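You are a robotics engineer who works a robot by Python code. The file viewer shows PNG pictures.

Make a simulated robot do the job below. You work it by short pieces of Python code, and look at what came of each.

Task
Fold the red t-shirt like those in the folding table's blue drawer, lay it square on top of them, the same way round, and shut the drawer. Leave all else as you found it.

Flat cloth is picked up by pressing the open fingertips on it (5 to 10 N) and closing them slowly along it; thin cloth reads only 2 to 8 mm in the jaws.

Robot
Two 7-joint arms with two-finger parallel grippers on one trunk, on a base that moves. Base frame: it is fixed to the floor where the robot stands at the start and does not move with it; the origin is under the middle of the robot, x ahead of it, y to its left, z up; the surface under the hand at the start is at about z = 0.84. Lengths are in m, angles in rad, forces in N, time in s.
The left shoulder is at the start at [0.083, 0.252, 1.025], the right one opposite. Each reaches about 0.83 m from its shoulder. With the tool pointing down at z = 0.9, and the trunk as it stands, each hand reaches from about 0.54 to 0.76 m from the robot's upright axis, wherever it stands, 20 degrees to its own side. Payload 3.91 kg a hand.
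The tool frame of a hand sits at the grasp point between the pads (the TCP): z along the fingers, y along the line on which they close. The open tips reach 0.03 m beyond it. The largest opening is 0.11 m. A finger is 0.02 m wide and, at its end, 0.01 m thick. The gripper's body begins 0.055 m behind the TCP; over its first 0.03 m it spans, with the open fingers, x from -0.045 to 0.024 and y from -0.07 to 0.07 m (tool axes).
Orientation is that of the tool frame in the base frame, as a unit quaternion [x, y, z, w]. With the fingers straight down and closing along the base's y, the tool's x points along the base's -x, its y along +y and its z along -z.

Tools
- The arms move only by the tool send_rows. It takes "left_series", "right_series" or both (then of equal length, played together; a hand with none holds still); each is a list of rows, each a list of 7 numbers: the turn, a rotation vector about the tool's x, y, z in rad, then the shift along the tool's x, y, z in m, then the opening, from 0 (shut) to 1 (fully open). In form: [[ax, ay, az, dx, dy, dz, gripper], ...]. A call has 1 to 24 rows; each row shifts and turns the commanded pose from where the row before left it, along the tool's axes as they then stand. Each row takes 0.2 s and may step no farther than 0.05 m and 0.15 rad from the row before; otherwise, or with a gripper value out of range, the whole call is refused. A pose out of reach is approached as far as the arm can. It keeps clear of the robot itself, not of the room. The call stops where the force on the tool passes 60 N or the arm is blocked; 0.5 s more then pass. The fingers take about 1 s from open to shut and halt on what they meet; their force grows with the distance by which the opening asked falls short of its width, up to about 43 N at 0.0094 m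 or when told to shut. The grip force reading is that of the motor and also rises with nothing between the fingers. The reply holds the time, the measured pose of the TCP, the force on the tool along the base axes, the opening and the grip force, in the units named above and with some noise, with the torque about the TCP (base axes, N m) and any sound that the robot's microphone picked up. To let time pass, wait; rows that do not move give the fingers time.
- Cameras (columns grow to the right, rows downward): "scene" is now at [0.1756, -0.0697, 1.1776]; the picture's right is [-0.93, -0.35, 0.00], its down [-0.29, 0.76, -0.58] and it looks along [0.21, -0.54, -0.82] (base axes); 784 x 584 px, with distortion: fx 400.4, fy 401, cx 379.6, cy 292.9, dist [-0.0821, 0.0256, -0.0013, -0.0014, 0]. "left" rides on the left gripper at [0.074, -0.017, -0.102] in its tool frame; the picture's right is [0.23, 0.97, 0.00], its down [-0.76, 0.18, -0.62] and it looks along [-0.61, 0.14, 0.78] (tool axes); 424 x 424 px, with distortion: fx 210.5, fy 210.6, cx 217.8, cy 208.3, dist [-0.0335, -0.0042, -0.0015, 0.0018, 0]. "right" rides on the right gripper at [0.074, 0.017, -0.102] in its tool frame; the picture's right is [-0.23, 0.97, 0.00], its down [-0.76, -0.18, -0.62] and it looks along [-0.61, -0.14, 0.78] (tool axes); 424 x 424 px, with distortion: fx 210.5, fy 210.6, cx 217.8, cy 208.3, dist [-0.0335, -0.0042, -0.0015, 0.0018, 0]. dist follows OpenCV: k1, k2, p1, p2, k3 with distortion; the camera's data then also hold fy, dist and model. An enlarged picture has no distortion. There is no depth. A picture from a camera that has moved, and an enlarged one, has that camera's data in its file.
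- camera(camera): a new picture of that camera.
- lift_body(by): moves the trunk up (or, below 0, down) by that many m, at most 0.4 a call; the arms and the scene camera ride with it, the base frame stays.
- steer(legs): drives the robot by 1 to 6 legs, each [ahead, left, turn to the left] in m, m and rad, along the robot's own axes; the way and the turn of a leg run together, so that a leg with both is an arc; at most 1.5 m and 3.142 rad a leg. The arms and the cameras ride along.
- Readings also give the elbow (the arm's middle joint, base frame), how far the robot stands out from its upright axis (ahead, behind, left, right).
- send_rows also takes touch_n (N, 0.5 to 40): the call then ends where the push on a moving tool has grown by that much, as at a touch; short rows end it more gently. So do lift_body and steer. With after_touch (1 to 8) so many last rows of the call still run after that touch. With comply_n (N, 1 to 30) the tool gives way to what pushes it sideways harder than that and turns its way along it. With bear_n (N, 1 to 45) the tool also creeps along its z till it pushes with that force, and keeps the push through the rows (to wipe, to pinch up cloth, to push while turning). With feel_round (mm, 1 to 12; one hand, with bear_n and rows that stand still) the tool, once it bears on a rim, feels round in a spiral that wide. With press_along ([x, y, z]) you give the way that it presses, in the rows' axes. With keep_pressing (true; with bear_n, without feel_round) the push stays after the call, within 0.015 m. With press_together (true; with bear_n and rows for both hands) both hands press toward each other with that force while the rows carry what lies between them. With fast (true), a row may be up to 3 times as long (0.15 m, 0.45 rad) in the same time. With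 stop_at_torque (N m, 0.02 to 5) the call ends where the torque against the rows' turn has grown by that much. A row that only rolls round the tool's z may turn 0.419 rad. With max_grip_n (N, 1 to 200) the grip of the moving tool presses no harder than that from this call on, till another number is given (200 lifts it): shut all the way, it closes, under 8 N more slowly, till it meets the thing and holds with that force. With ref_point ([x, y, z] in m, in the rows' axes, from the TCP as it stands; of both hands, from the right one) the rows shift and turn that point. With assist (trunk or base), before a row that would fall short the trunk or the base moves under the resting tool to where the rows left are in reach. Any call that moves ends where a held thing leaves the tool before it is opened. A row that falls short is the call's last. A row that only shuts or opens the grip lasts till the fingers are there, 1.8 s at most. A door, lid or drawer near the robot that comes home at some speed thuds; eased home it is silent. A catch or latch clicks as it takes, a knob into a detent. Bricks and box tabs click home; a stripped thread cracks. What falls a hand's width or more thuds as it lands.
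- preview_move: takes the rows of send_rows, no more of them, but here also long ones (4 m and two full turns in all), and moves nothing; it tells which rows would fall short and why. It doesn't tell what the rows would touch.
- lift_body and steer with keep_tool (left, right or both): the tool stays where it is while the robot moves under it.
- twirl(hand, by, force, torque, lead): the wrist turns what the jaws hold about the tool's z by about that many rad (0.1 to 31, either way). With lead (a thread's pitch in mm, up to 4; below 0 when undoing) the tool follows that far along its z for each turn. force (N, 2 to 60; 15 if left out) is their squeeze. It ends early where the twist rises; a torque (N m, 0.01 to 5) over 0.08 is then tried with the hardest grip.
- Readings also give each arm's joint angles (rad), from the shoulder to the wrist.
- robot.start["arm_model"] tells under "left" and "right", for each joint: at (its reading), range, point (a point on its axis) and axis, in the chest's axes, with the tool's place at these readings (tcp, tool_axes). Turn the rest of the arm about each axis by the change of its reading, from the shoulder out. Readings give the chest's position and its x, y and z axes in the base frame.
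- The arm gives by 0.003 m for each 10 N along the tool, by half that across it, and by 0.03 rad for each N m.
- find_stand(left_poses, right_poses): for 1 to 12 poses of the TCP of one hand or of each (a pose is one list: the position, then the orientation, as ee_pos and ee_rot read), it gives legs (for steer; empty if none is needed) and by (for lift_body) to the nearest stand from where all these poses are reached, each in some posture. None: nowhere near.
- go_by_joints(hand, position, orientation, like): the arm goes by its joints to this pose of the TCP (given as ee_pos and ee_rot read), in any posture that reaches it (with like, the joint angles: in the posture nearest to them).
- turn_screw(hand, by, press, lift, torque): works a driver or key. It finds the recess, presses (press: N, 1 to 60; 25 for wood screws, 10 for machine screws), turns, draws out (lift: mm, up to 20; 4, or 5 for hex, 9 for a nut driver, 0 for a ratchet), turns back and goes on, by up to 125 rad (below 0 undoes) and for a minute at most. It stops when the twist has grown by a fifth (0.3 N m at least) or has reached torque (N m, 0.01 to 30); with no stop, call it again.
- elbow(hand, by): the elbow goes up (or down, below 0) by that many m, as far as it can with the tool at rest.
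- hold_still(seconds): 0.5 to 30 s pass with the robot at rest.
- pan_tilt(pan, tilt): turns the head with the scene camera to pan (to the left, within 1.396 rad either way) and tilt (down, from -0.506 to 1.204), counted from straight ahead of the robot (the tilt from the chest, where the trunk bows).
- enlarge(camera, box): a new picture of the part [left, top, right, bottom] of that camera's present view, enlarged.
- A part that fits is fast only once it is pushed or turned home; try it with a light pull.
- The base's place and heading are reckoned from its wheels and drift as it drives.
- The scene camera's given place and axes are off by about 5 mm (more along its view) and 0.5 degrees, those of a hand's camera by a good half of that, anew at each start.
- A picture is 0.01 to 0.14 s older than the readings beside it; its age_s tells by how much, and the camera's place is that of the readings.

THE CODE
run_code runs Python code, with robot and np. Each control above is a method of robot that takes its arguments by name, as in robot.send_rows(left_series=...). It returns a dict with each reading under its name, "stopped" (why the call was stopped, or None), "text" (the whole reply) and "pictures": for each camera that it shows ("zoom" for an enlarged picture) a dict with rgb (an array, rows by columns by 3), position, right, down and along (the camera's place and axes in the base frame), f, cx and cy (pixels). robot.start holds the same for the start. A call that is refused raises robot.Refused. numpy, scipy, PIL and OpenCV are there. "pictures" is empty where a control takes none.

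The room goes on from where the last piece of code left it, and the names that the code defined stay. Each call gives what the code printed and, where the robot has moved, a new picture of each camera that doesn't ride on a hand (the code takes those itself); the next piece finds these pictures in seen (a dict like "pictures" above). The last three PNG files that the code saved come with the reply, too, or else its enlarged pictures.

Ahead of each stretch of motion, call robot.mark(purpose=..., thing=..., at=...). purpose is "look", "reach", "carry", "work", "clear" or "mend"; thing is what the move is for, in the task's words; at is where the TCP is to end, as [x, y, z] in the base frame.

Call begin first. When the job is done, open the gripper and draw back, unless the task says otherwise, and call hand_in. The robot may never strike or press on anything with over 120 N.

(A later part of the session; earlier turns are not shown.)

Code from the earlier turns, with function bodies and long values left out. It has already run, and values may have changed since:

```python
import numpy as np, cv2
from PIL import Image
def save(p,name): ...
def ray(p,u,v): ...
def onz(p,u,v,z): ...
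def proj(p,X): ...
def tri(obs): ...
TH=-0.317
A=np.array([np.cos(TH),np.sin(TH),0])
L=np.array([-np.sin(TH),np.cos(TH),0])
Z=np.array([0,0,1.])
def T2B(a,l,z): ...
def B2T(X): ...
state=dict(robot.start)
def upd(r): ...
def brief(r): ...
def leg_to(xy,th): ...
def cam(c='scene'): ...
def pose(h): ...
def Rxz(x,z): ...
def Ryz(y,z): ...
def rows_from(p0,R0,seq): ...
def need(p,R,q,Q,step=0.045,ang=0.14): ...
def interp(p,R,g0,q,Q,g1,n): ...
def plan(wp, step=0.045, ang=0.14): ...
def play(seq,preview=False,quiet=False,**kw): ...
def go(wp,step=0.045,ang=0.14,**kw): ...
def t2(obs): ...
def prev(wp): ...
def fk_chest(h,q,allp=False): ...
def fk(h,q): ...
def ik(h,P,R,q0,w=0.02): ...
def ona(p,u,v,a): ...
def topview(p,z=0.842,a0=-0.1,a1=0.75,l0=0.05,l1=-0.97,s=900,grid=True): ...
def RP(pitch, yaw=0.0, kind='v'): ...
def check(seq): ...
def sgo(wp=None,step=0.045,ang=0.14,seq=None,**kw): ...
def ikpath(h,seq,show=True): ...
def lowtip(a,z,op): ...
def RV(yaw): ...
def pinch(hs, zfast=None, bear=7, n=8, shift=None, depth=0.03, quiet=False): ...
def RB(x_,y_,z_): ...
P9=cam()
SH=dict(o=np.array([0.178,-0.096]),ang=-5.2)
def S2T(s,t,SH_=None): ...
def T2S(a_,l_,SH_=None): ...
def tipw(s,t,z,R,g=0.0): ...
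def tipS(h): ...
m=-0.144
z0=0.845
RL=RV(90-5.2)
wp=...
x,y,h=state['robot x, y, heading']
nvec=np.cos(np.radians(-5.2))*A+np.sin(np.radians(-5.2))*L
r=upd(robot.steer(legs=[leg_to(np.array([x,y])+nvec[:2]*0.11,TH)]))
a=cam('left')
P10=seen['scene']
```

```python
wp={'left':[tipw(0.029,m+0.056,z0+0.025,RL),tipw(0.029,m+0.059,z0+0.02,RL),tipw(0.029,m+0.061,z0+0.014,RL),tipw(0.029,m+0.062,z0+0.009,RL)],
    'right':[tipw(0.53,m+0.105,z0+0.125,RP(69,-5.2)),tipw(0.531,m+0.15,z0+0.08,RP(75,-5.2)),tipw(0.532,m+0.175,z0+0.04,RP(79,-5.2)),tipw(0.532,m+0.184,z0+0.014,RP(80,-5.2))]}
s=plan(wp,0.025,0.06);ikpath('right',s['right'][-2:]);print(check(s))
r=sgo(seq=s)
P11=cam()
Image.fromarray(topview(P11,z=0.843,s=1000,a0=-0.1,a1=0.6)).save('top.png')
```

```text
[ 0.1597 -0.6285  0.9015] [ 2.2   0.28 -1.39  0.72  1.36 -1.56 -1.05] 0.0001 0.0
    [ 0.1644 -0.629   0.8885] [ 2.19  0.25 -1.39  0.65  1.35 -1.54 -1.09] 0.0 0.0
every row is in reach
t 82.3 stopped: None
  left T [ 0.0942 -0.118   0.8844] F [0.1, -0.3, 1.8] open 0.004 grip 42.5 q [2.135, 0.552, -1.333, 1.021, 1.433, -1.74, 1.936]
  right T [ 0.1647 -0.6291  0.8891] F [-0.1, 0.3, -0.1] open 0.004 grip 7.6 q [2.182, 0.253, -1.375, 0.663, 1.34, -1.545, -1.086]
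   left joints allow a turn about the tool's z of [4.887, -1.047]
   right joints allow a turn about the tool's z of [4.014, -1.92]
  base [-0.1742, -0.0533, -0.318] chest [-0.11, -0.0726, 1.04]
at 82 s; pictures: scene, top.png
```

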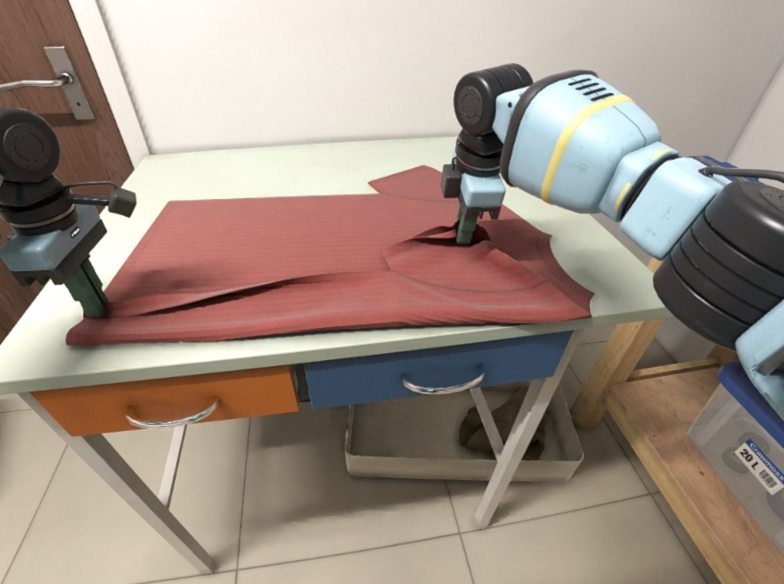

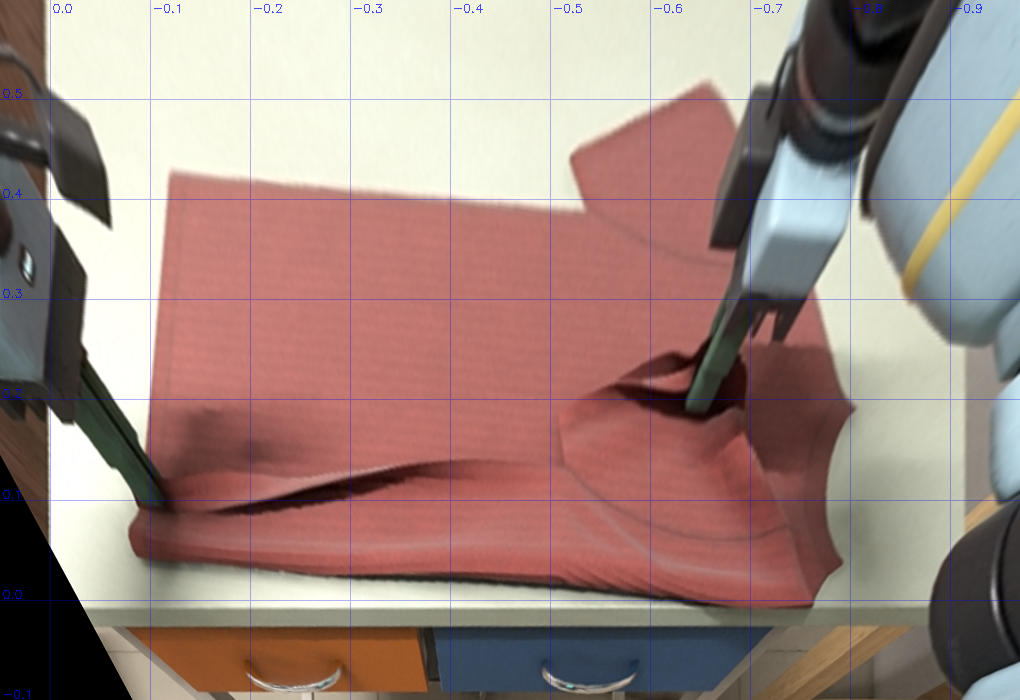

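```python
pl,Rl=pose('left');pr_,Rr=pose('right')
seq={'left':[],'right':[]}
for i in range(1,6):
    f=i/5;op=0.004+0.066*f
    seq['left'].append((pl+nvec*(op-0.004)/2+Z*0.001*f,Rl,op/0.11))
    seq['right'].append((pr_+nvec*0.012*f+Z*0.004*f,RP(80-5*f,-5.2),(0.004+0.08*f)/0.11))
for dz in (0.01,0.035,0.07):
    seq['left'].append((pl+nvec*(0.033+dz*0.3)+Z*dz,Rl,0.07/0.11))
    seq['right'].append((pr_+nvec*0.014+Z*(dz+0.004),RP(75-dz*60,-5.2),0.084/0.11))
robot.mark(purpose="clear", thing="red t-shirt's near side", at=seq['right'][-1][0].tolist())
r=sgo(seq=seq)
P12=cam()
Image.fromarray(topview(P12,z=0.843,s=1000,a0=-0.1,a1=0.6)).save('top.png')
save(cam('left'),'l1.png');save(cam('right'),'r1.png')
```

```text
NOT RUN: left hand would fall short: row 8 (row 8: the arm is stretched; short by 0.013 m and 0.0 rad; no clear posture reaches the last pose from here; it does with the base 0.1 m ahead and 0.0 to the left; it does with the tool turned by [-0.209, -0.489, 0.0] rad about the base axes; with assist the robot looks for a place from which the rows are in reach)
Traceback (most recent call last):
  File "code42", line 11, in <module>
    r=sgo(seq=seq)
  File "code24", line 10, in sgo
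    print('NOT RUN:',t);raise RuntimeError('preview')
                        ^^^^^^^^^^^^^^^^^^^^^^^^^^^^^
RuntimeError: preview
at 82 s; pictures: scene
```

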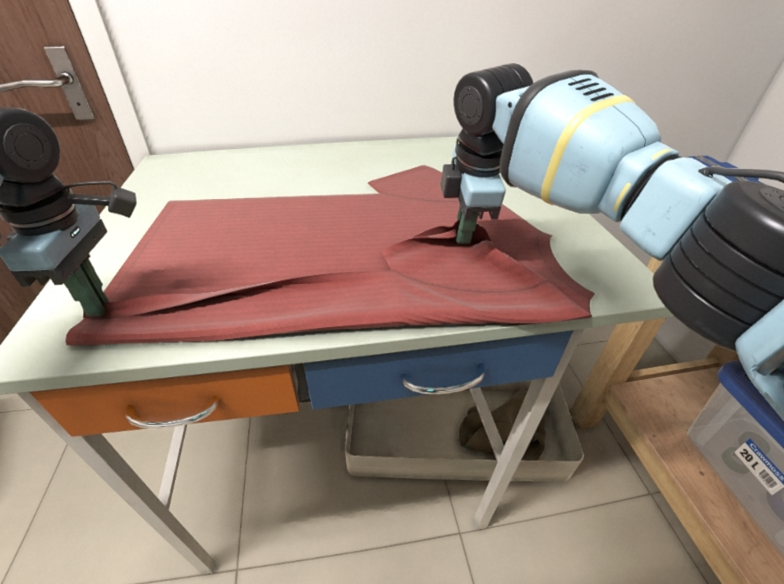

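```python
for k,(dz,dn) in enumerate(((0.01,0.035),(0.035,0.033),(0.07,0.02))):
    seq['left'][5+k]=(pl+nvec*dn+Z*dz,Rl,0.07/0.11)
r=sgo(seq=seq)
P12=cam()
Image.fromarray(topview(P12,z=0.843,s=1000,a0=-0.1,a1=0.6)).save('top.png')
save(cam('left'),'l1.png');save(cam('right'),'r1.png')
```

```text
t 84.4 stopped: None
  left T [ 0.1138 -0.1192  0.9537] F [0.0, -0.3, 0.2] open 0.0703 grip 0.0 q [2.276, 0.422, -1.339, 0.759, 1.438, -1.833, 1.81]
  right T [ 0.1792 -0.6303  0.9622] F [0.1, -0.3, -0.1] open 0.0835 grip 0.1 q [2.3, 0.279, -1.414, 0.721, 1.34, -1.508, -1.044]
   left joints allow a turn about the tool's z of [4.712, -1.222]
   right joints allow a turn about the tool's z of [4.014, -1.92]
  base [-0.1742, -0.0532, -0.318] chest [-0.1098, -0.0728, 1.0389]
at 84 s; pictures: scene, top.png, l1.png, r1.png
```

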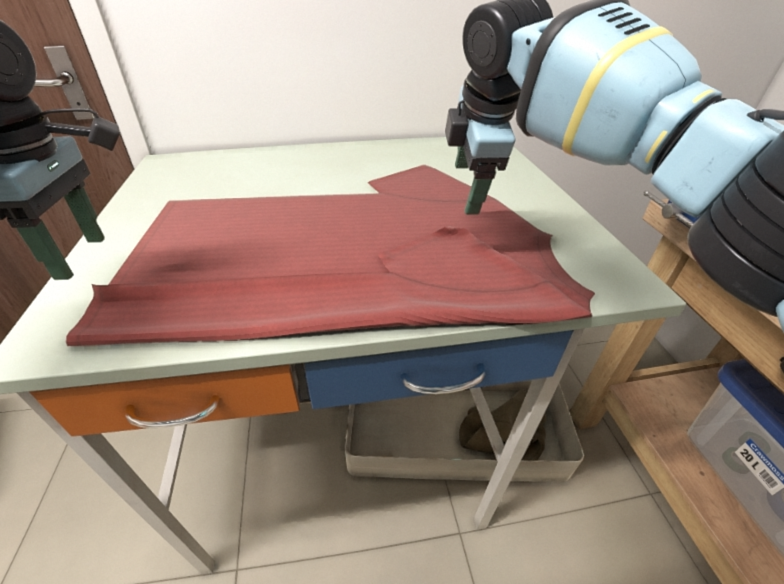

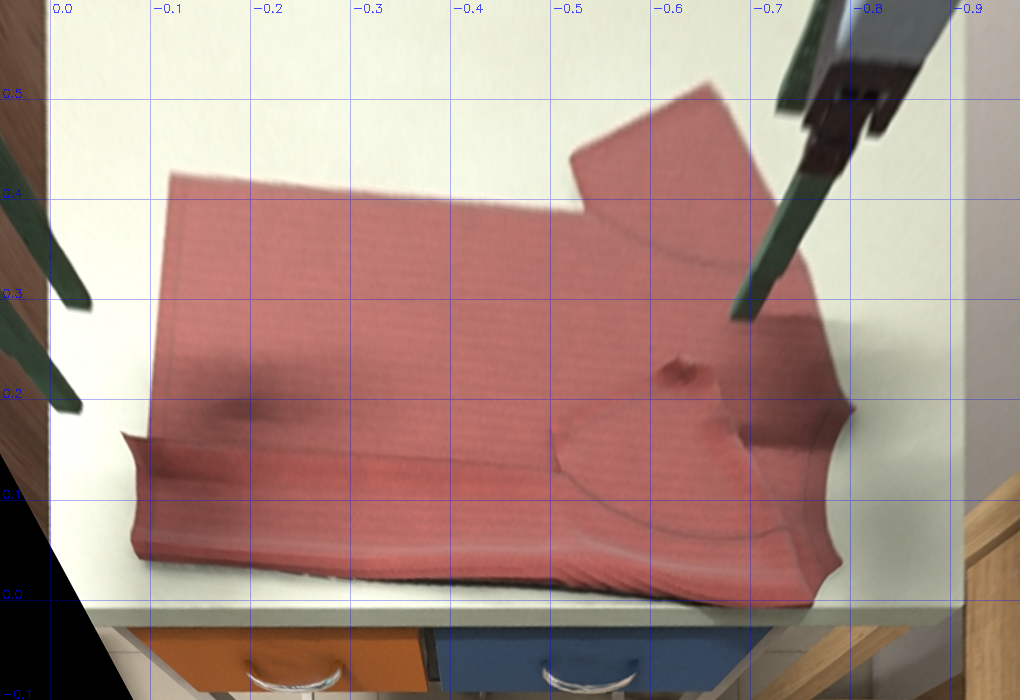

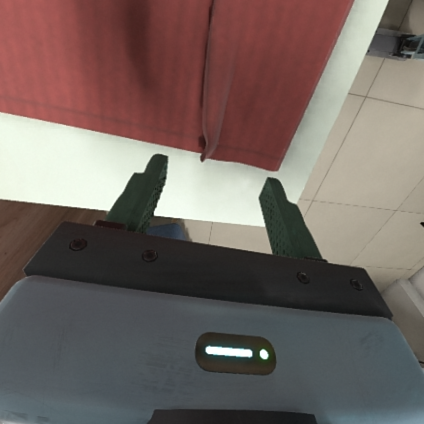

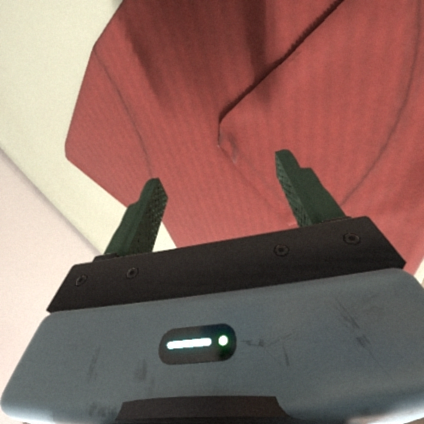

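```python
save(robot.enlarge(camera='scene',box=[50,250,210,369])['pictures']['zoom'],'z1.png')
save(robot.enlarge(camera='scene',box=[360,160,600,339])['pictures']['zoom'],'z2.png')
PL2=cam('left');PR3=cam('right')
save(robot.enlarge(camera='left',box=[170,60,310,200])['pictures']['zoom'],'z3.png')
for n,(u,v) in dict(hemf=(168,201),fpit=(380,193),finner=(368,182),ftip=(425,165)).items(): print(n,B2T(onz(P12,u,v,0.843)),T2S(*B2T(onz(P12,u,v,0.843))[:2]))
print('ftip',B2T(onz(PR3,65,151,0.843)),t2([(PR3,65,151),(P12,425,165)]))
print('near fold at hem',B2T(onz(PL2,279,170,0.847)),B2T(onz(PL2,353,0,0.848)),'table edge',B2T(onz(PL2,280,228,0.84)),B2T(onz(PL2,388,5,0.84)))
```

```text
hemf [ 0.4244 -0.1196  0.843 ] [0.0012 0.2475]
fpit [ 0.388  -0.5371  0.843 ] [0.4202 0.2491]
finner [ 0.4425 -0.5201  0.843 ] [0.3984 0.3018]
ftip [ 0.5135 -0.66    0.843 ] [0.5313 0.3852]
ftip [ 0.4846 -0.6594  0.843 ] (array([ 0.4913, -0.6568,  0.8459]), array([-2.6,  3. ,  1.1,  2.7]))
near fold at hem [ 0.0409 -0.0915  0.847 ] [ 0.0298 -0.2353  0.848 ] table edge [0.0077 0.0006 0.84  ] [-0.0028 -0.2395  0.84  ]
at 84 s; pictures: z1.png, z2.png, z3.png
```

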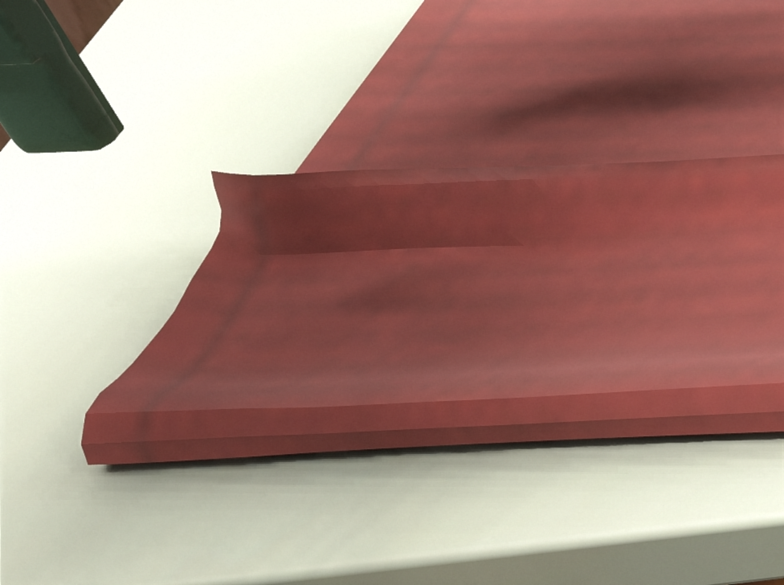

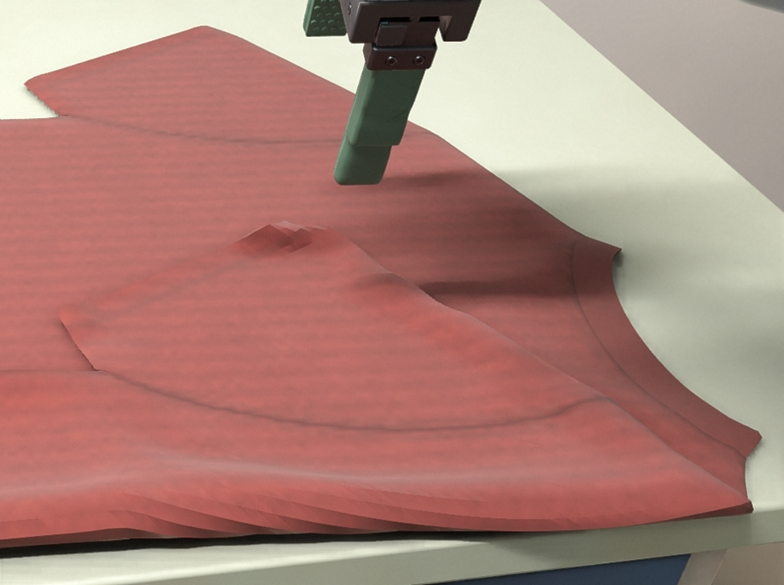

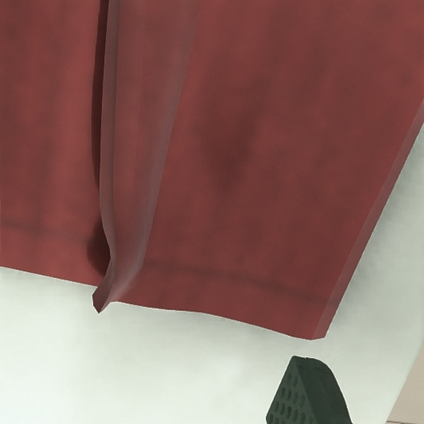

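```python
RR2=RP(90,-5.2)
hl=tipw(0.03,0.249-0.007-0.018,0.885,RL,0.036/0.11);hr=tipw(0.527,0.372-0.012-0.018,0.885,RR2,0.036/0.11)
robot.mark(purpose="reach", thing="red t-shirt's far hem corner and far sleeve", at=(hr[0]-Z*0.04).tolist())
r=upd(robot.steer(legs=[leg_to(T2B(-0.235,-0.397,0),TH)]));brief(r)
assert not r['stopped']
upd(robot.pan_tilt(pan=-0.03,tilt=0.98))
r=sgo({'left':[hl],'right':[hr]},step=0.03)
P13=cam();PL3=cam('left');PR4=cam('right');save(PL3,'l1.png');save(PR4,'r1.png')
```

```text
t 87.0 stopped: None
  left T [ 0.4587 -0.1028  0.9537] F [0.0, -0.2, 0.1] open 0.0703 grip 0.1 q [2.276, 0.421, -1.337, 0.757, 1.438, -1.833, 1.808]
  right T [ 0.5236 -0.6139  0.9621] F [0.3, 0.0, -0.3] open 0.0835 grip 0.2 q [2.3, 0.278, -1.414, 0.717, 1.34, -1.508, -1.045]
  base [0.1593, -0.142, -0.322] chest [0.223, -0.1634, 1.0391]
t 89.3 stopped: None
  left T [ 0.3988 -0.1462  0.9148] F [-0.1, -0.1, 0.3] open 0.0356 grip 0.1 q [2.147, 0.588, -1.286, 1.281, 1.475, -1.826, 2.157]
  right T [ 0.4707 -0.6526  0.9147] F [0.2, -0.2, -0.3] open 0.0356 grip 0.1 q [2.231, 0.34, -1.381, 0.7, 1.449, -1.751, -1.127]
   left joints allow a turn about the tool's z of [5.061, -0.873]
   right joints allow a turn about the tool's z of [4.014, -1.745]
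  base [0.1596, -0.1421, -0.322] chest [0.2231, -0.1633, 1.0391]
at 89 s; pictures: scene, l1.png, r1.png
```

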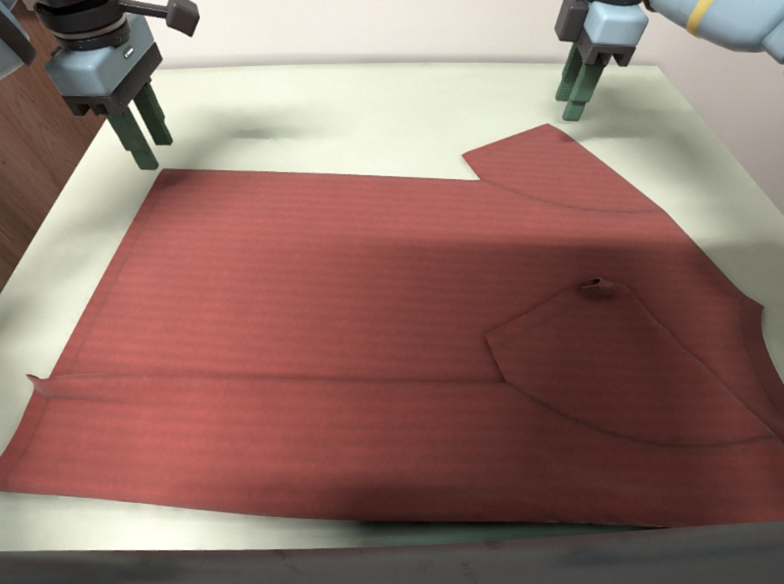

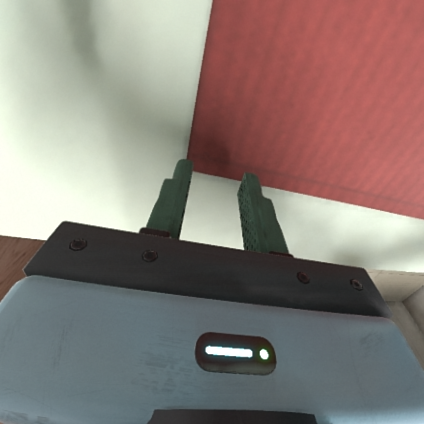

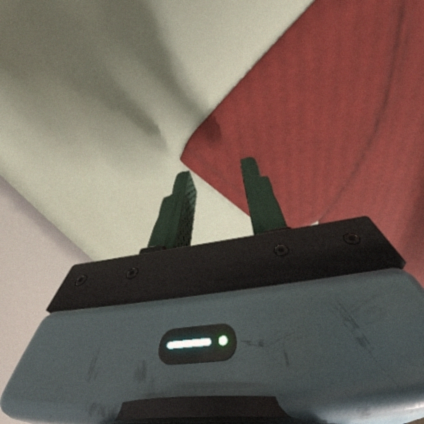

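```python
def S_(p,u,v,z=0.844):
    T=B2T(onz(p,u,v,z));return np.r_[T[:2],T2S(T[0],T[1])]
print('left cam hem corner',S_(PL3,187,170),'edge',S_(PL3,213,0),'hem',S_(PL3,423,218))
print('right cam tip',S_(PR4,180,159),'top edge',S_(PR4,315,0),'cuff',S_(PR4,249,217))
for n,(u,v) in dict(hemf=(162,169),fpit=(480,180),finner=(462,154),ftip=(548,124),fsh=(664,210),neckf=(763,306),fold0=(2,491),fold1=(250,514),fold2=(450,522),fold3=(660,527),edge1=(150,375),edge2=(505,382),tip1=(600,278),tfl=(130,68),tfr=(657,65)).items(): print(n,S_(P13,u,v))
print(t2([(PR4,180,159),(P13,548,124)]),t2([(PL3,187,170),(P13,162,169)]))
Image.fromarray(topview(P13,z=0.844,s=1000,a0=-0.1,a1=0.72)).save('top.png')
```

```text
left cam hem corner [ 0.4243 -0.1244  0.006   0.2478] edge [ 0.4148 -0.2417  0.1236  0.249 ] hem [ 0.1573 -0.1006  0.0064 -0.0202]
right cam tip [ 0.5043 -0.657   0.5291  0.3758] top edge [ 0.3842 -0.7275  0.6102  0.2626] cuff [ 0.4616 -0.5711  0.4475  0.3254]
hemf [ 0.4244 -0.1227  0.0043  0.2478]
fpit [ 0.3867 -0.5354  0.4187  0.2476]
finner [ 0.4393 -0.5206  0.3991  0.2987]
ftip [ 0.5089 -0.6594  0.5311  0.3806]
fsh [ 0.3305 -0.7574  0.6448  0.2118]
neckf [ 0.1892 -0.8051  0.7051  0.0754]
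fold0 [ 0.0386 -0.0988  0.0154 -0.1385]
fold1 [ 0.0216 -0.2997  0.2171 -0.1373]
fold2 [ 0.012  -0.4493  0.3669 -0.1333]
fold3 [-0.0008 -0.6084  0.5265 -0.1317]
edge1 [ 0.1355 -0.1923  0.0998 -0.0336]
edge2 [ 0.1202 -0.5115  0.4191 -0.0199]
tip1 [ 0.2305 -0.6379  0.5349  0.1014]
tfl [ 0.7049  0.0172 -0.1605  0.5145]
tfr [ 0.6939 -0.9159  0.7698  0.5881]
(array([ 0.504 , -0.6575,  0.8466]), array([-0.3,  0.7,  0.3,  0.4])) (array([ 0.4242, -0.1236,  0.844 ]), array([0.1, 0.8, 0.6, 0.1]))
at 89 s; pictures: top.png
```

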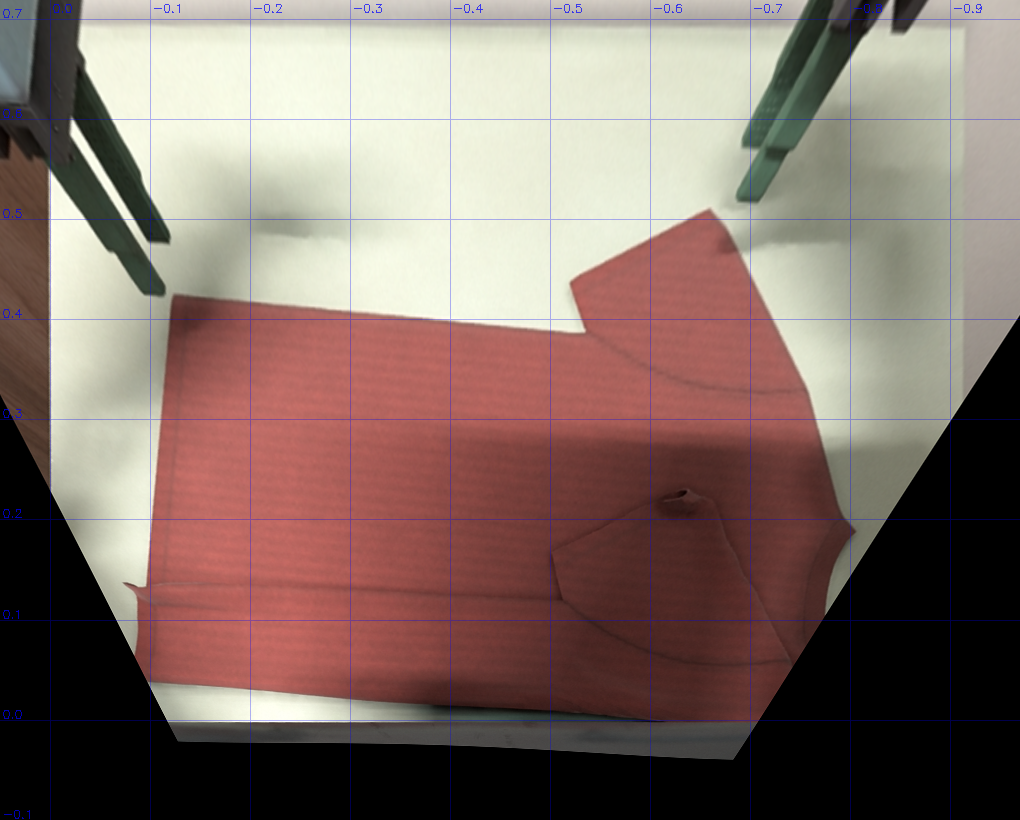

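```python
wl=tipw(0.031,0.223,0.853,RL,0.036/0.11);wr=tipw(0.527,0.345,0.853,RR2,0.036/0.11)
robot.mark(purpose="reach", thing="red t-shirt's far hem corner and far sleeve", at=(wr[0]-Z*0.009).tolist())
r=sgo({'left':[wl],'right':[wr]},step=0.02,quiet=True)
r=pinch(['left','right'],shift={'left':-nvec*0.015,'right':-nvec*0.015},n=6,depth=0.024)
print(tipS('left'),tipS('right'))
robot.enlarge(camera='left',box=[150,120,290,260]);robot.enlarge(camera='right',box=[150,110,290,250])
```

```text
t 91.4 stopped: stopped in row 2 (left hand): the force on the tool changed by as much as was asked; the commanded pose now lies on the row's line, as far along as the tool got
  left T [ 0.3969 -0.1476  0.8749] F [0.3, 0.1, 2.0] open 0.0356 grip 0.1 q [2.096, 0.606, -1.328, 1.312, 1.463, -1.751, 2.178]
  right T [ 0.4742 -0.6521  0.8746] F [0.1, 0.0, -0.2] open 0.0356 grip 0.2 q [2.164, 0.34, -1.377, 0.705, 1.422, -1.691, -1.127]
   left joints allow a turn about the tool's z of [5.061, -0.873]
   right joints allow a turn about the tool's z of [4.189, -1.745]
   stopped in row 2 (left hand) the force on the tool changed by as much as was asked; the commanded pose now lies on the row's line, as far along as the tool got
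  base [0.1596, -0.1421, -0.322] chest [0.2231, -0.1635, 1.0386]
t 93.7 stopped: None
  left T [ 0.3819 -0.1461  0.8746] F [1.3, -1.1, 6.4] open 0.004 grip 42.6 q [2.08, 0.651, -1.316, 1.405, 1.466, -1.749, 2.22]
  right T [ 0.4586 -0.6499  0.8698] F [0.8, -1.1, 7.8] open 0.0026 grip 42.6 q [2.138, 0.412, -1.365, 0.866, 1.421, -1.7, -1.037]
   left_mean force [1.43, -1.2, 6.71]
   right_mean force [1.52, -0.98, 6.84]
   left joints allow a turn about the tool's z of [5.236, -0.698]
   right joints allow a turn about the tool's z of [4.014, -1.92]
  base [0.1596, -0.1421, -0.322] chest [0.2225, -0.1632, 1.0384]
[0.0316 0.2079 0.8446] [0.5262 0.3297 0.8398]
at 94 s; pictures: scene, 154_zoom.png, 155_zoom.png
```

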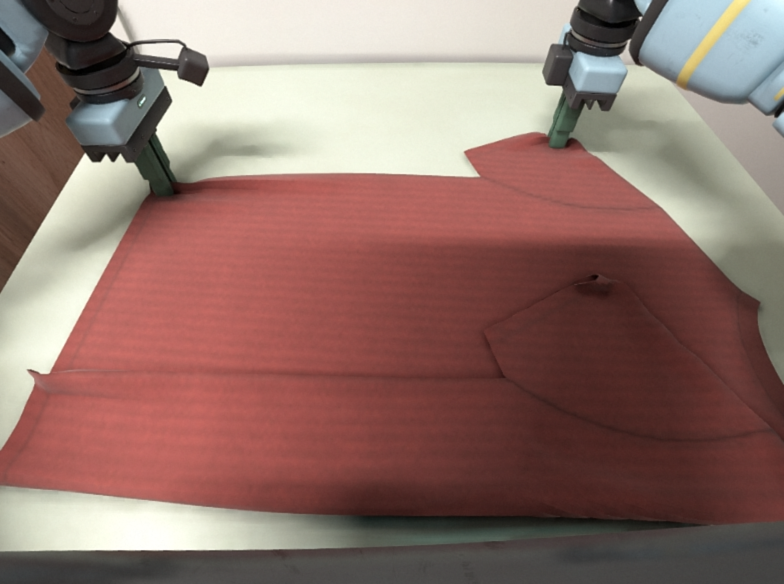

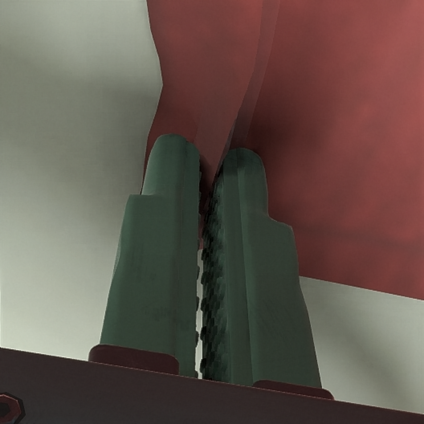

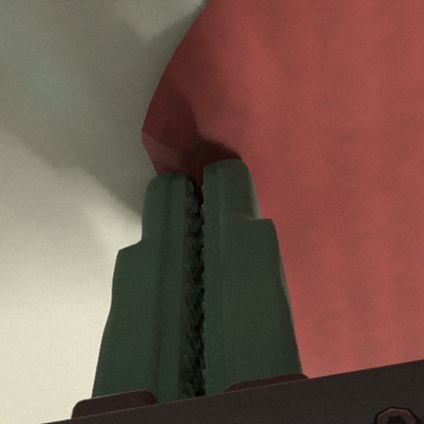

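```python
SH['o']=np.array([0.182,-0.097])
m2l,m2r=0.146,0.150
YW=-5.2
RLt=lambda pitch: RP(pitch,YW,'v')
print((RLt(90).inv()*RL).magnitude())
wp={'left':[tipw(0.031,m2l+0.057,z0+0.012,RLt(88)),tipw(0.031,m2l+0.055,z0+0.02,RLt(83)),tipw(0.031,m2l+0.054,z0+0.027,RLt(77)),tipw(0.031,m2l+0.053,z0+0.032,RLt(70))],
    'right':[tipw(0.526,m2r+0.172,z0+0.018,RLt(89)),tipw(0.526,m2r+0.155,z0+0.065,RLt(86)),tipw(0.525,m2r+0.112,z0+0.115,RLt(82)),tipw(0.524,m2r+0.056,z0+0.143,RLt(77))]}
robot.mark(purpose="work", thing="red t-shirt's far side", at=tipw(0.527,m2r-0.178,0.863,RLt(60))[0].tolist())
r=sgo(wp,step=0.025,ang=0.07)
save(cam('left'),'l1.png');save(cam('right'),'r1.png')
```

```text
1.2678860792962808e-16
t 96.3 stopped: None
  left T [ 0.3675 -0.145   0.9013] F [-0.1, -0.3, -0.1] open 0.004 grip 43.6 q [2.056, 0.822, -1.264, 1.763, 1.292, -1.578, 2.379]
  right T [ 0.3327 -0.6373  1.0128] F [0.1, -0.1, -0.5] open 0.0026 grip 42.3 q [2.356, 0.757, -1.319, 1.689, 1.564, -1.82, -0.562]
   left joints allow a turn about the tool's z of [5.411, -0.873]
   right joints allow a turn about the tool's z of [3.491, -2.443]
  base [0.1596, -0.1421, -0.322] chest [0.2228, -0.1634, 1.04]
at 97 s; pictures: scene, l1.png, r1.png
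```

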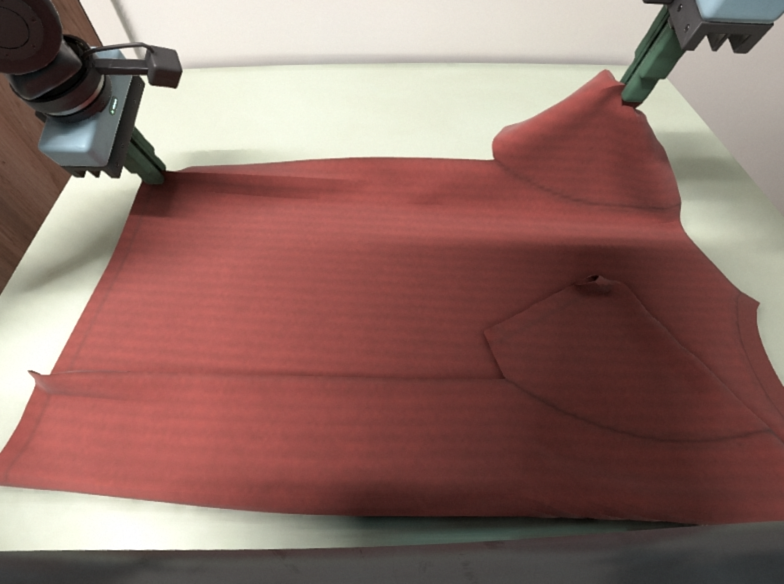

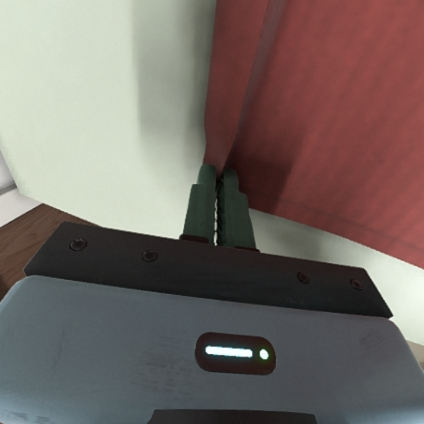

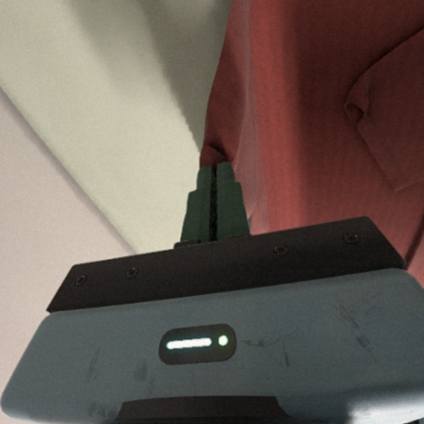

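```python
x,y,h=state['robot x, y, heading']
r=upd(robot.steer(legs=[leg_to(np.array([x,y])-nvec[:2]*0.105,h)]));brief(r)
print(tipS('left'),tipS('right'))
wp={'left':[tipw(0.031,m2l-0.054,z0+0.028,RLt(63)),tipw(0.031,m2l-0.056,z0+0.024,RLt(57)),tipw(0.031,m2l-0.058,z0+0.02,RLt(52)),tipw(0.031,m2l-0.059,z0+0.016,RLt(48))],
    'right':[tipw(0.525,m2r-0.10,z0+0.12,RLt(71)),tipw(0.526,m2r-0.143,z0+0.082,RLt(65)),tipw(0.527,m2r-0.167,z0+0.046,RLt(60)),tipw(0.527,m2r-0.176,z0+0.024,RLt(57))]}
r=sgo(wp,step=0.025,ang=0.07)
P14=cam()
Image.fromarray(topview(P14,z=0.846,s=1000,a0=-0.1,a1=0.5)).save('top.png')
save(cam('left'),'l1.png');save(cam('right'),'r1.png')
```

```text
t 98.6 stopped: None
  left T [ 0.2607 -0.1361  0.9019] F [-0.2, -0.5, 0.3] open 0.004 grip 43.0 q [2.056, 0.822, -1.264, 1.763, 1.292, -1.58, 2.381]
  right T [ 0.2257 -0.6283  1.0126] F [0.2, 0.2, -0.1] open 0.0026 grip 42.1 q [2.356, 0.761, -1.319, 1.696, 1.559, -1.817, -0.557]
  base [0.0615, -0.0985, -0.319] chest [0.1243, -0.1213, 1.0398]
[0.0318 0.0918 0.8736] [0.5252 0.0984 0.9834]
NOT RUN: right hand would fall short: row 10 (row 10: joint 4 at its end (1 is at the shoulder); short by 0.012 m and 0.017 rad; the last pose is in reach with the trunk moved by -0.1 m; with assist the robot looks for a place from which the rows are in reach)
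Traceback (most recent call last):
  File "code49", line 6, in <module>
    r=sgo(wp,step=0.025,ang=0.07)
  File "code24", line 10, in sgo
    print('NOT RUN:',t);raise RuntimeError('preview')
                        ^^^^^^^^^^^^^^^^^^^^^^^^^^^^^
RuntimeError: preview
at 99 s; pictures: scene
```

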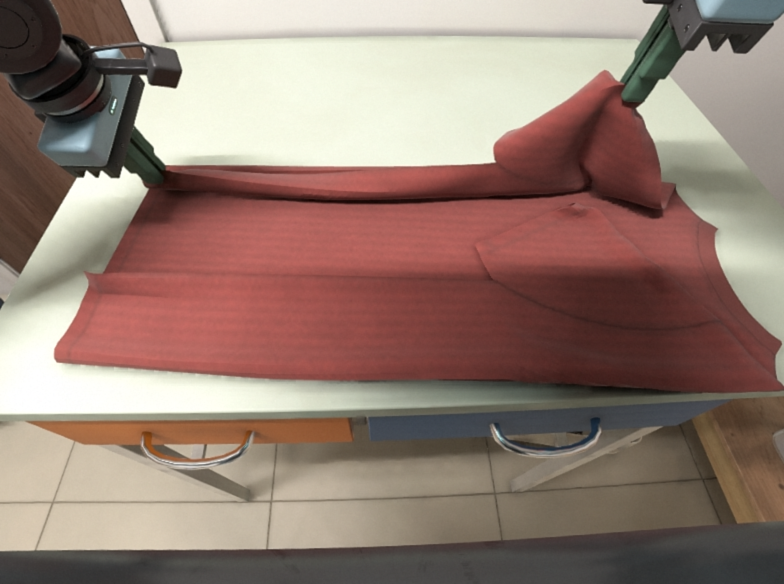

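```python
wp['right']=[tipw(0.525,m2r-0.103,z0+0.128,RLt(74)),tipw(0.526,m2r-0.147,z0+0.087,RLt(71)),tipw(0.527,m2r-0.169,z0+0.048,RLt(68)),tipw(0.527,m2r-0.177,z0+0.024,RLt(66))]
r=sgo(wp,step=0.025,ang=0.07)
P14=cam()
Image.fromarray(topview(P14,z=0.846,s=1000,a0=-0.1,a1=0.5)).save('top.png')
save(cam('left'),'l1.png');save(cam('right'),'r1.png')
```

```text
t 101.9 stopped: None
  left T [ 0.2456 -0.134   0.8834] F [0.0, -0.2, 0.2] open 0.0036 grip 42.8 q [1.902, 0.998, -1.26, 2.101, 0.874, -1.312, 2.595]
  right T [ 0.095  -0.6182  0.8962] F [0.2, -0.2, -0.3] open 0.0026 grip 42.4 q [2.154, 1.031, -1.384, 2.445, 1.285, -1.655, -0.11]
   left joints allow a turn about the tool's z of [6.109, -1.745]
   right joints allow a turn about the tool's z of [3.142, -2.967]
  base [0.0611, -0.0983, -0.319] chest [0.1248, -0.1215, 1.0387]
at 102 s; pictures: scene, top.png, l1.png, r1.png
```

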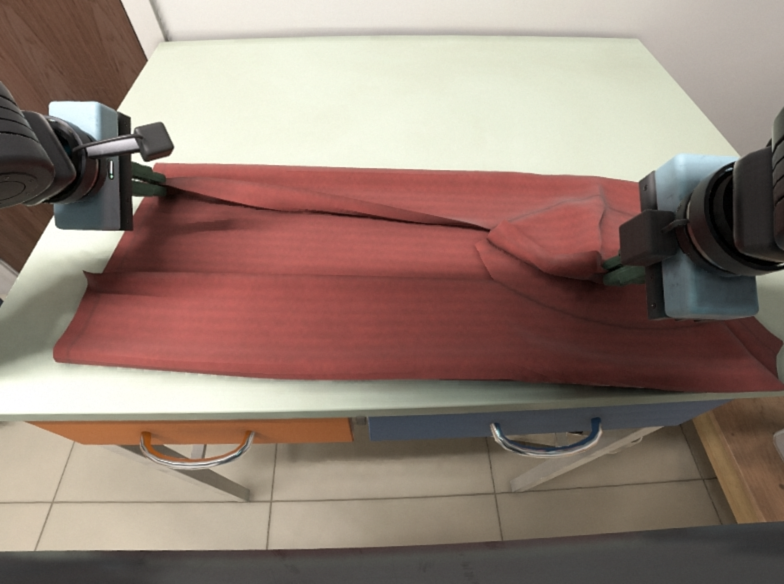

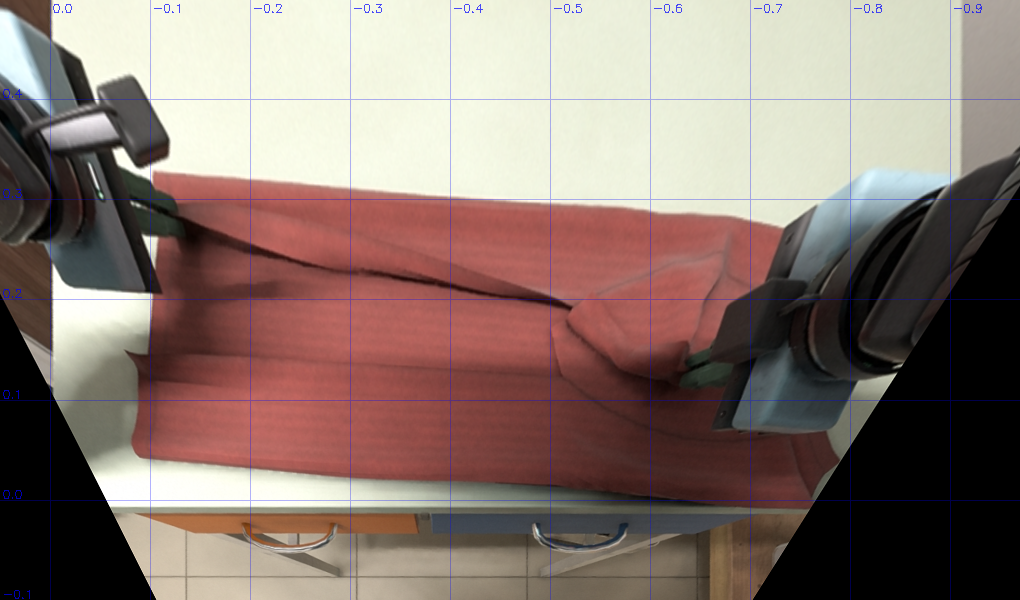

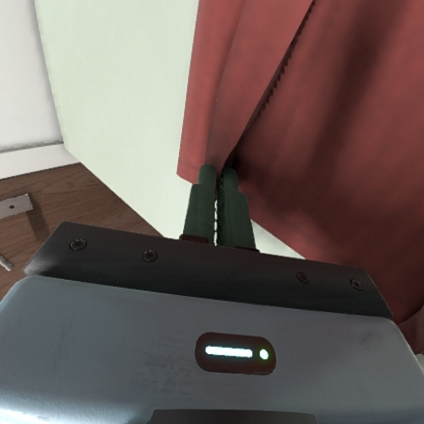

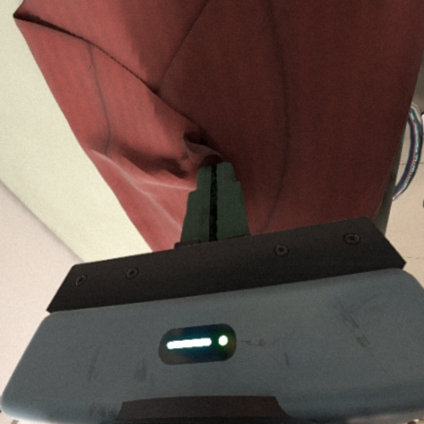

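```python
save(robot.enlarge(camera='scene',box=[450,160,670,324])['pictures']['zoom'],'z1.png')
save(robot.enlarge(camera='right',box=[0,0,280,280])['pictures']['zoom'],'z2.png')
```

```text
at 102 s; pictures: z1.png, z2.png
```

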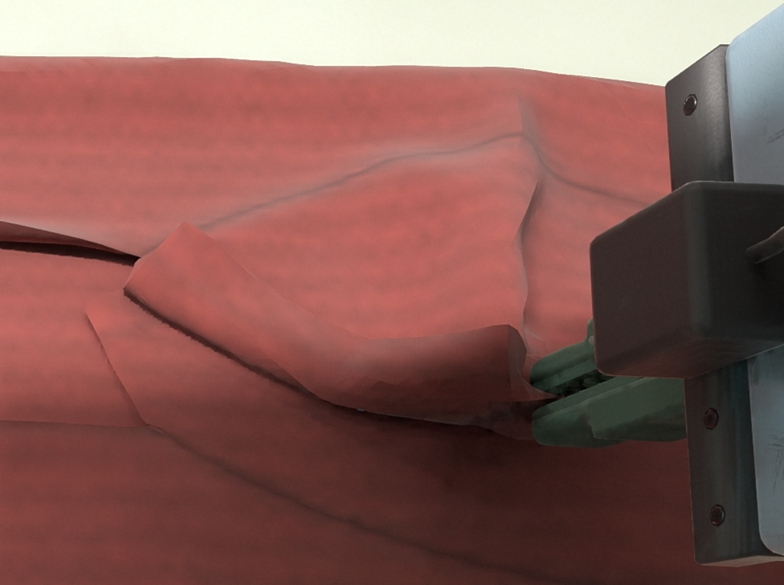

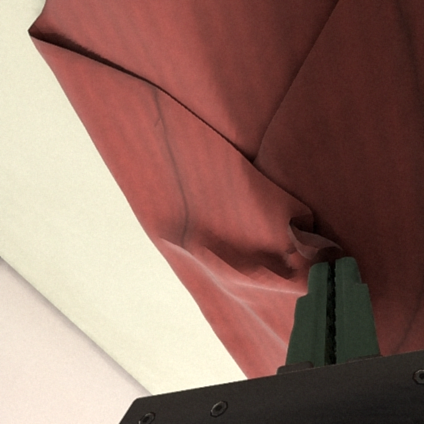

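```python
seq={'left':[],'right':[]}
Lp=[(0.060,0.014,48,0.0),(0.060,0.014,48,0.0),(0.062,0.017,48,0.012),(0.068,0.022,48,0.026),(0.078,0.028,49,0.04),(0.09,0.036,51,0.05),(0.105,0.055,54,0.05),(0.115,0.085,58,0.05)]
Rp=[(0.182,0.021,68,0.0),(0.186,0.019,70,0.0),(0.188,0.020,72,0.012),(0.193,0.022,75,0.026),(0.20,0.026,78,0.04),(0.206,0.034,81,0.05),(0.208,0.055,83,0.05),(0.205,0.085,85,0.05)]
for (d,hh,pt,op) in Lp: seq['left'].append(tipw(0.031,m2l-d,z0+hh,RLt(pt),op/0.11))
for (d,hh,pt,op) in Rp: seq['right'].append(tipw(0.527,m2r-d,z0+hh,RLt(pt),op/0.11))
robot.mark(purpose="clear", thing="red t-shirt's far side", at=seq['right'][-1][0].tolist())
r=sgo(seq=seq)
P15=cam()
Image.fromarray(topview(P15,z=0.848,s=1000,a0=-0.1,a1=0.5)).save('top.png')
save(cam('left'),'l1.png');save(cam('right'),'r1.png')
```

```text
t 105.2 stopped: None
  left T [ 0.1952 -0.1292  0.9542] F [0.0, -0.6, 0.1] open 0.0505 grip 0.0 q [2.073, 1.016, -1.168, 2.152, 1.229, -1.569, 2.557]
  right T [ 0.078  -0.6171  0.9592] F [0.1, -0.2, -0.1] open 0.0495 grip 0.1 q [2.297, 0.963, -1.297, 2.231, 1.775, -1.803, -0.185]
   left joints allow a turn about the tool's z of [5.585, -0.698]
   right joints allow a turn about the tool's z of [3.142, -2.793]
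  base [0.0611, -0.0983, -0.319] chest [0.1246, -0.1216, 1.0393]
at 105 s; pictures: scene, top.png, l1.png, r1.png
```

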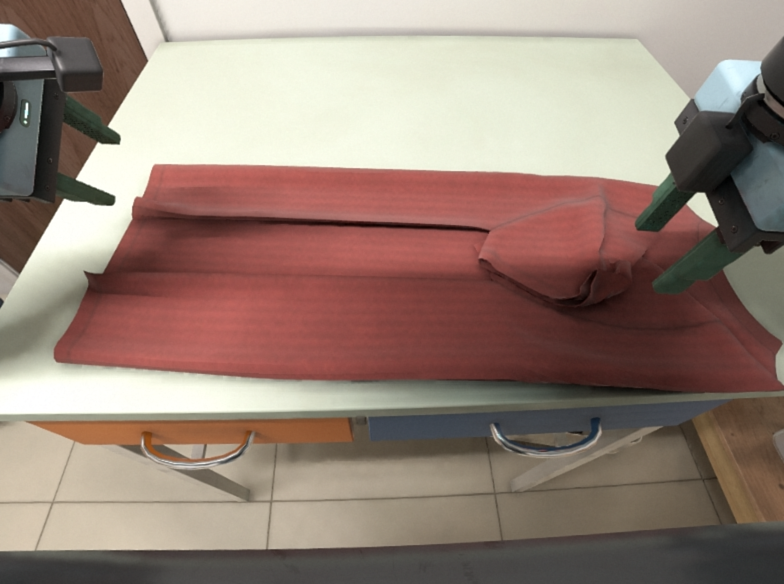

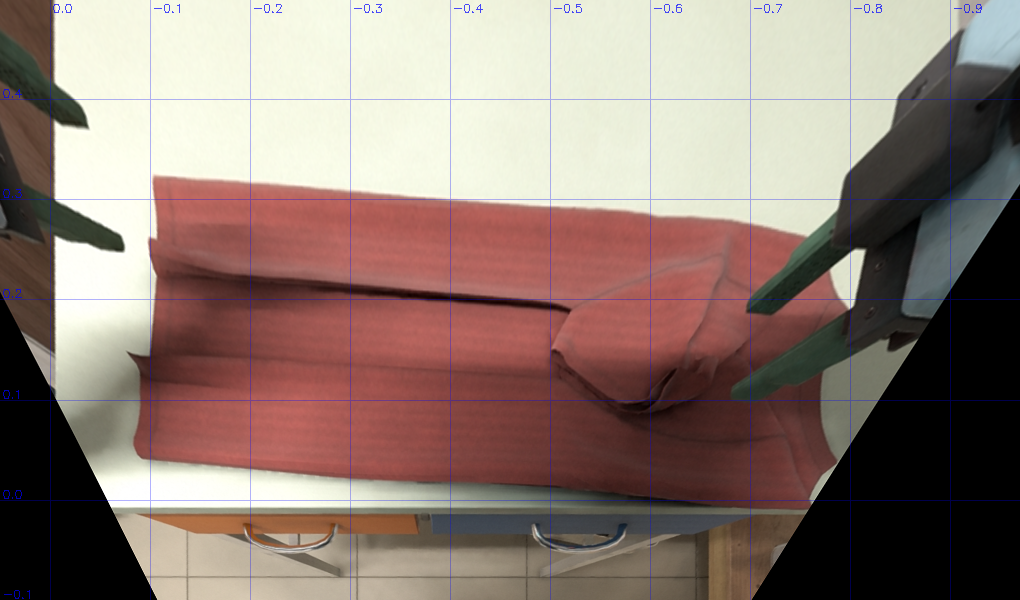

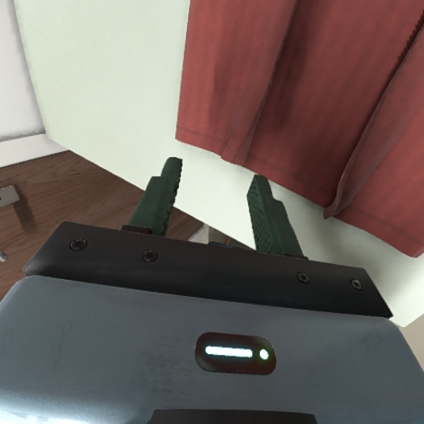

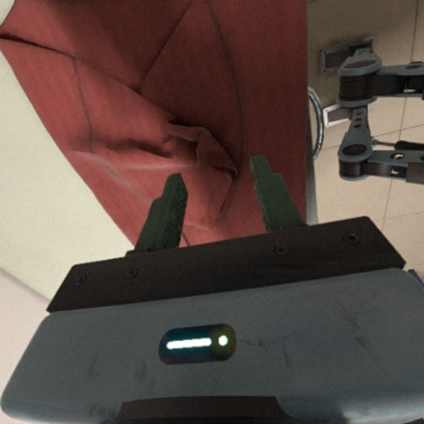

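```python
zA=robot.enlarge(camera='scene',box=[470,180,670,329])['pictures']['zoom'];save(zA,'z1.png')
zB=robot.enlarge(camera='right',box=[60,60,270,270])['pictures']['zoom'];save(zB,'z2.png')
zC=robot.enlarge(camera='scene',box=[60,150,260,299])['pictures']['zoom'];save(zC,'z3.png')
```

```text
at 105 s; pictures: z1.png, z2.png, z3.png
```

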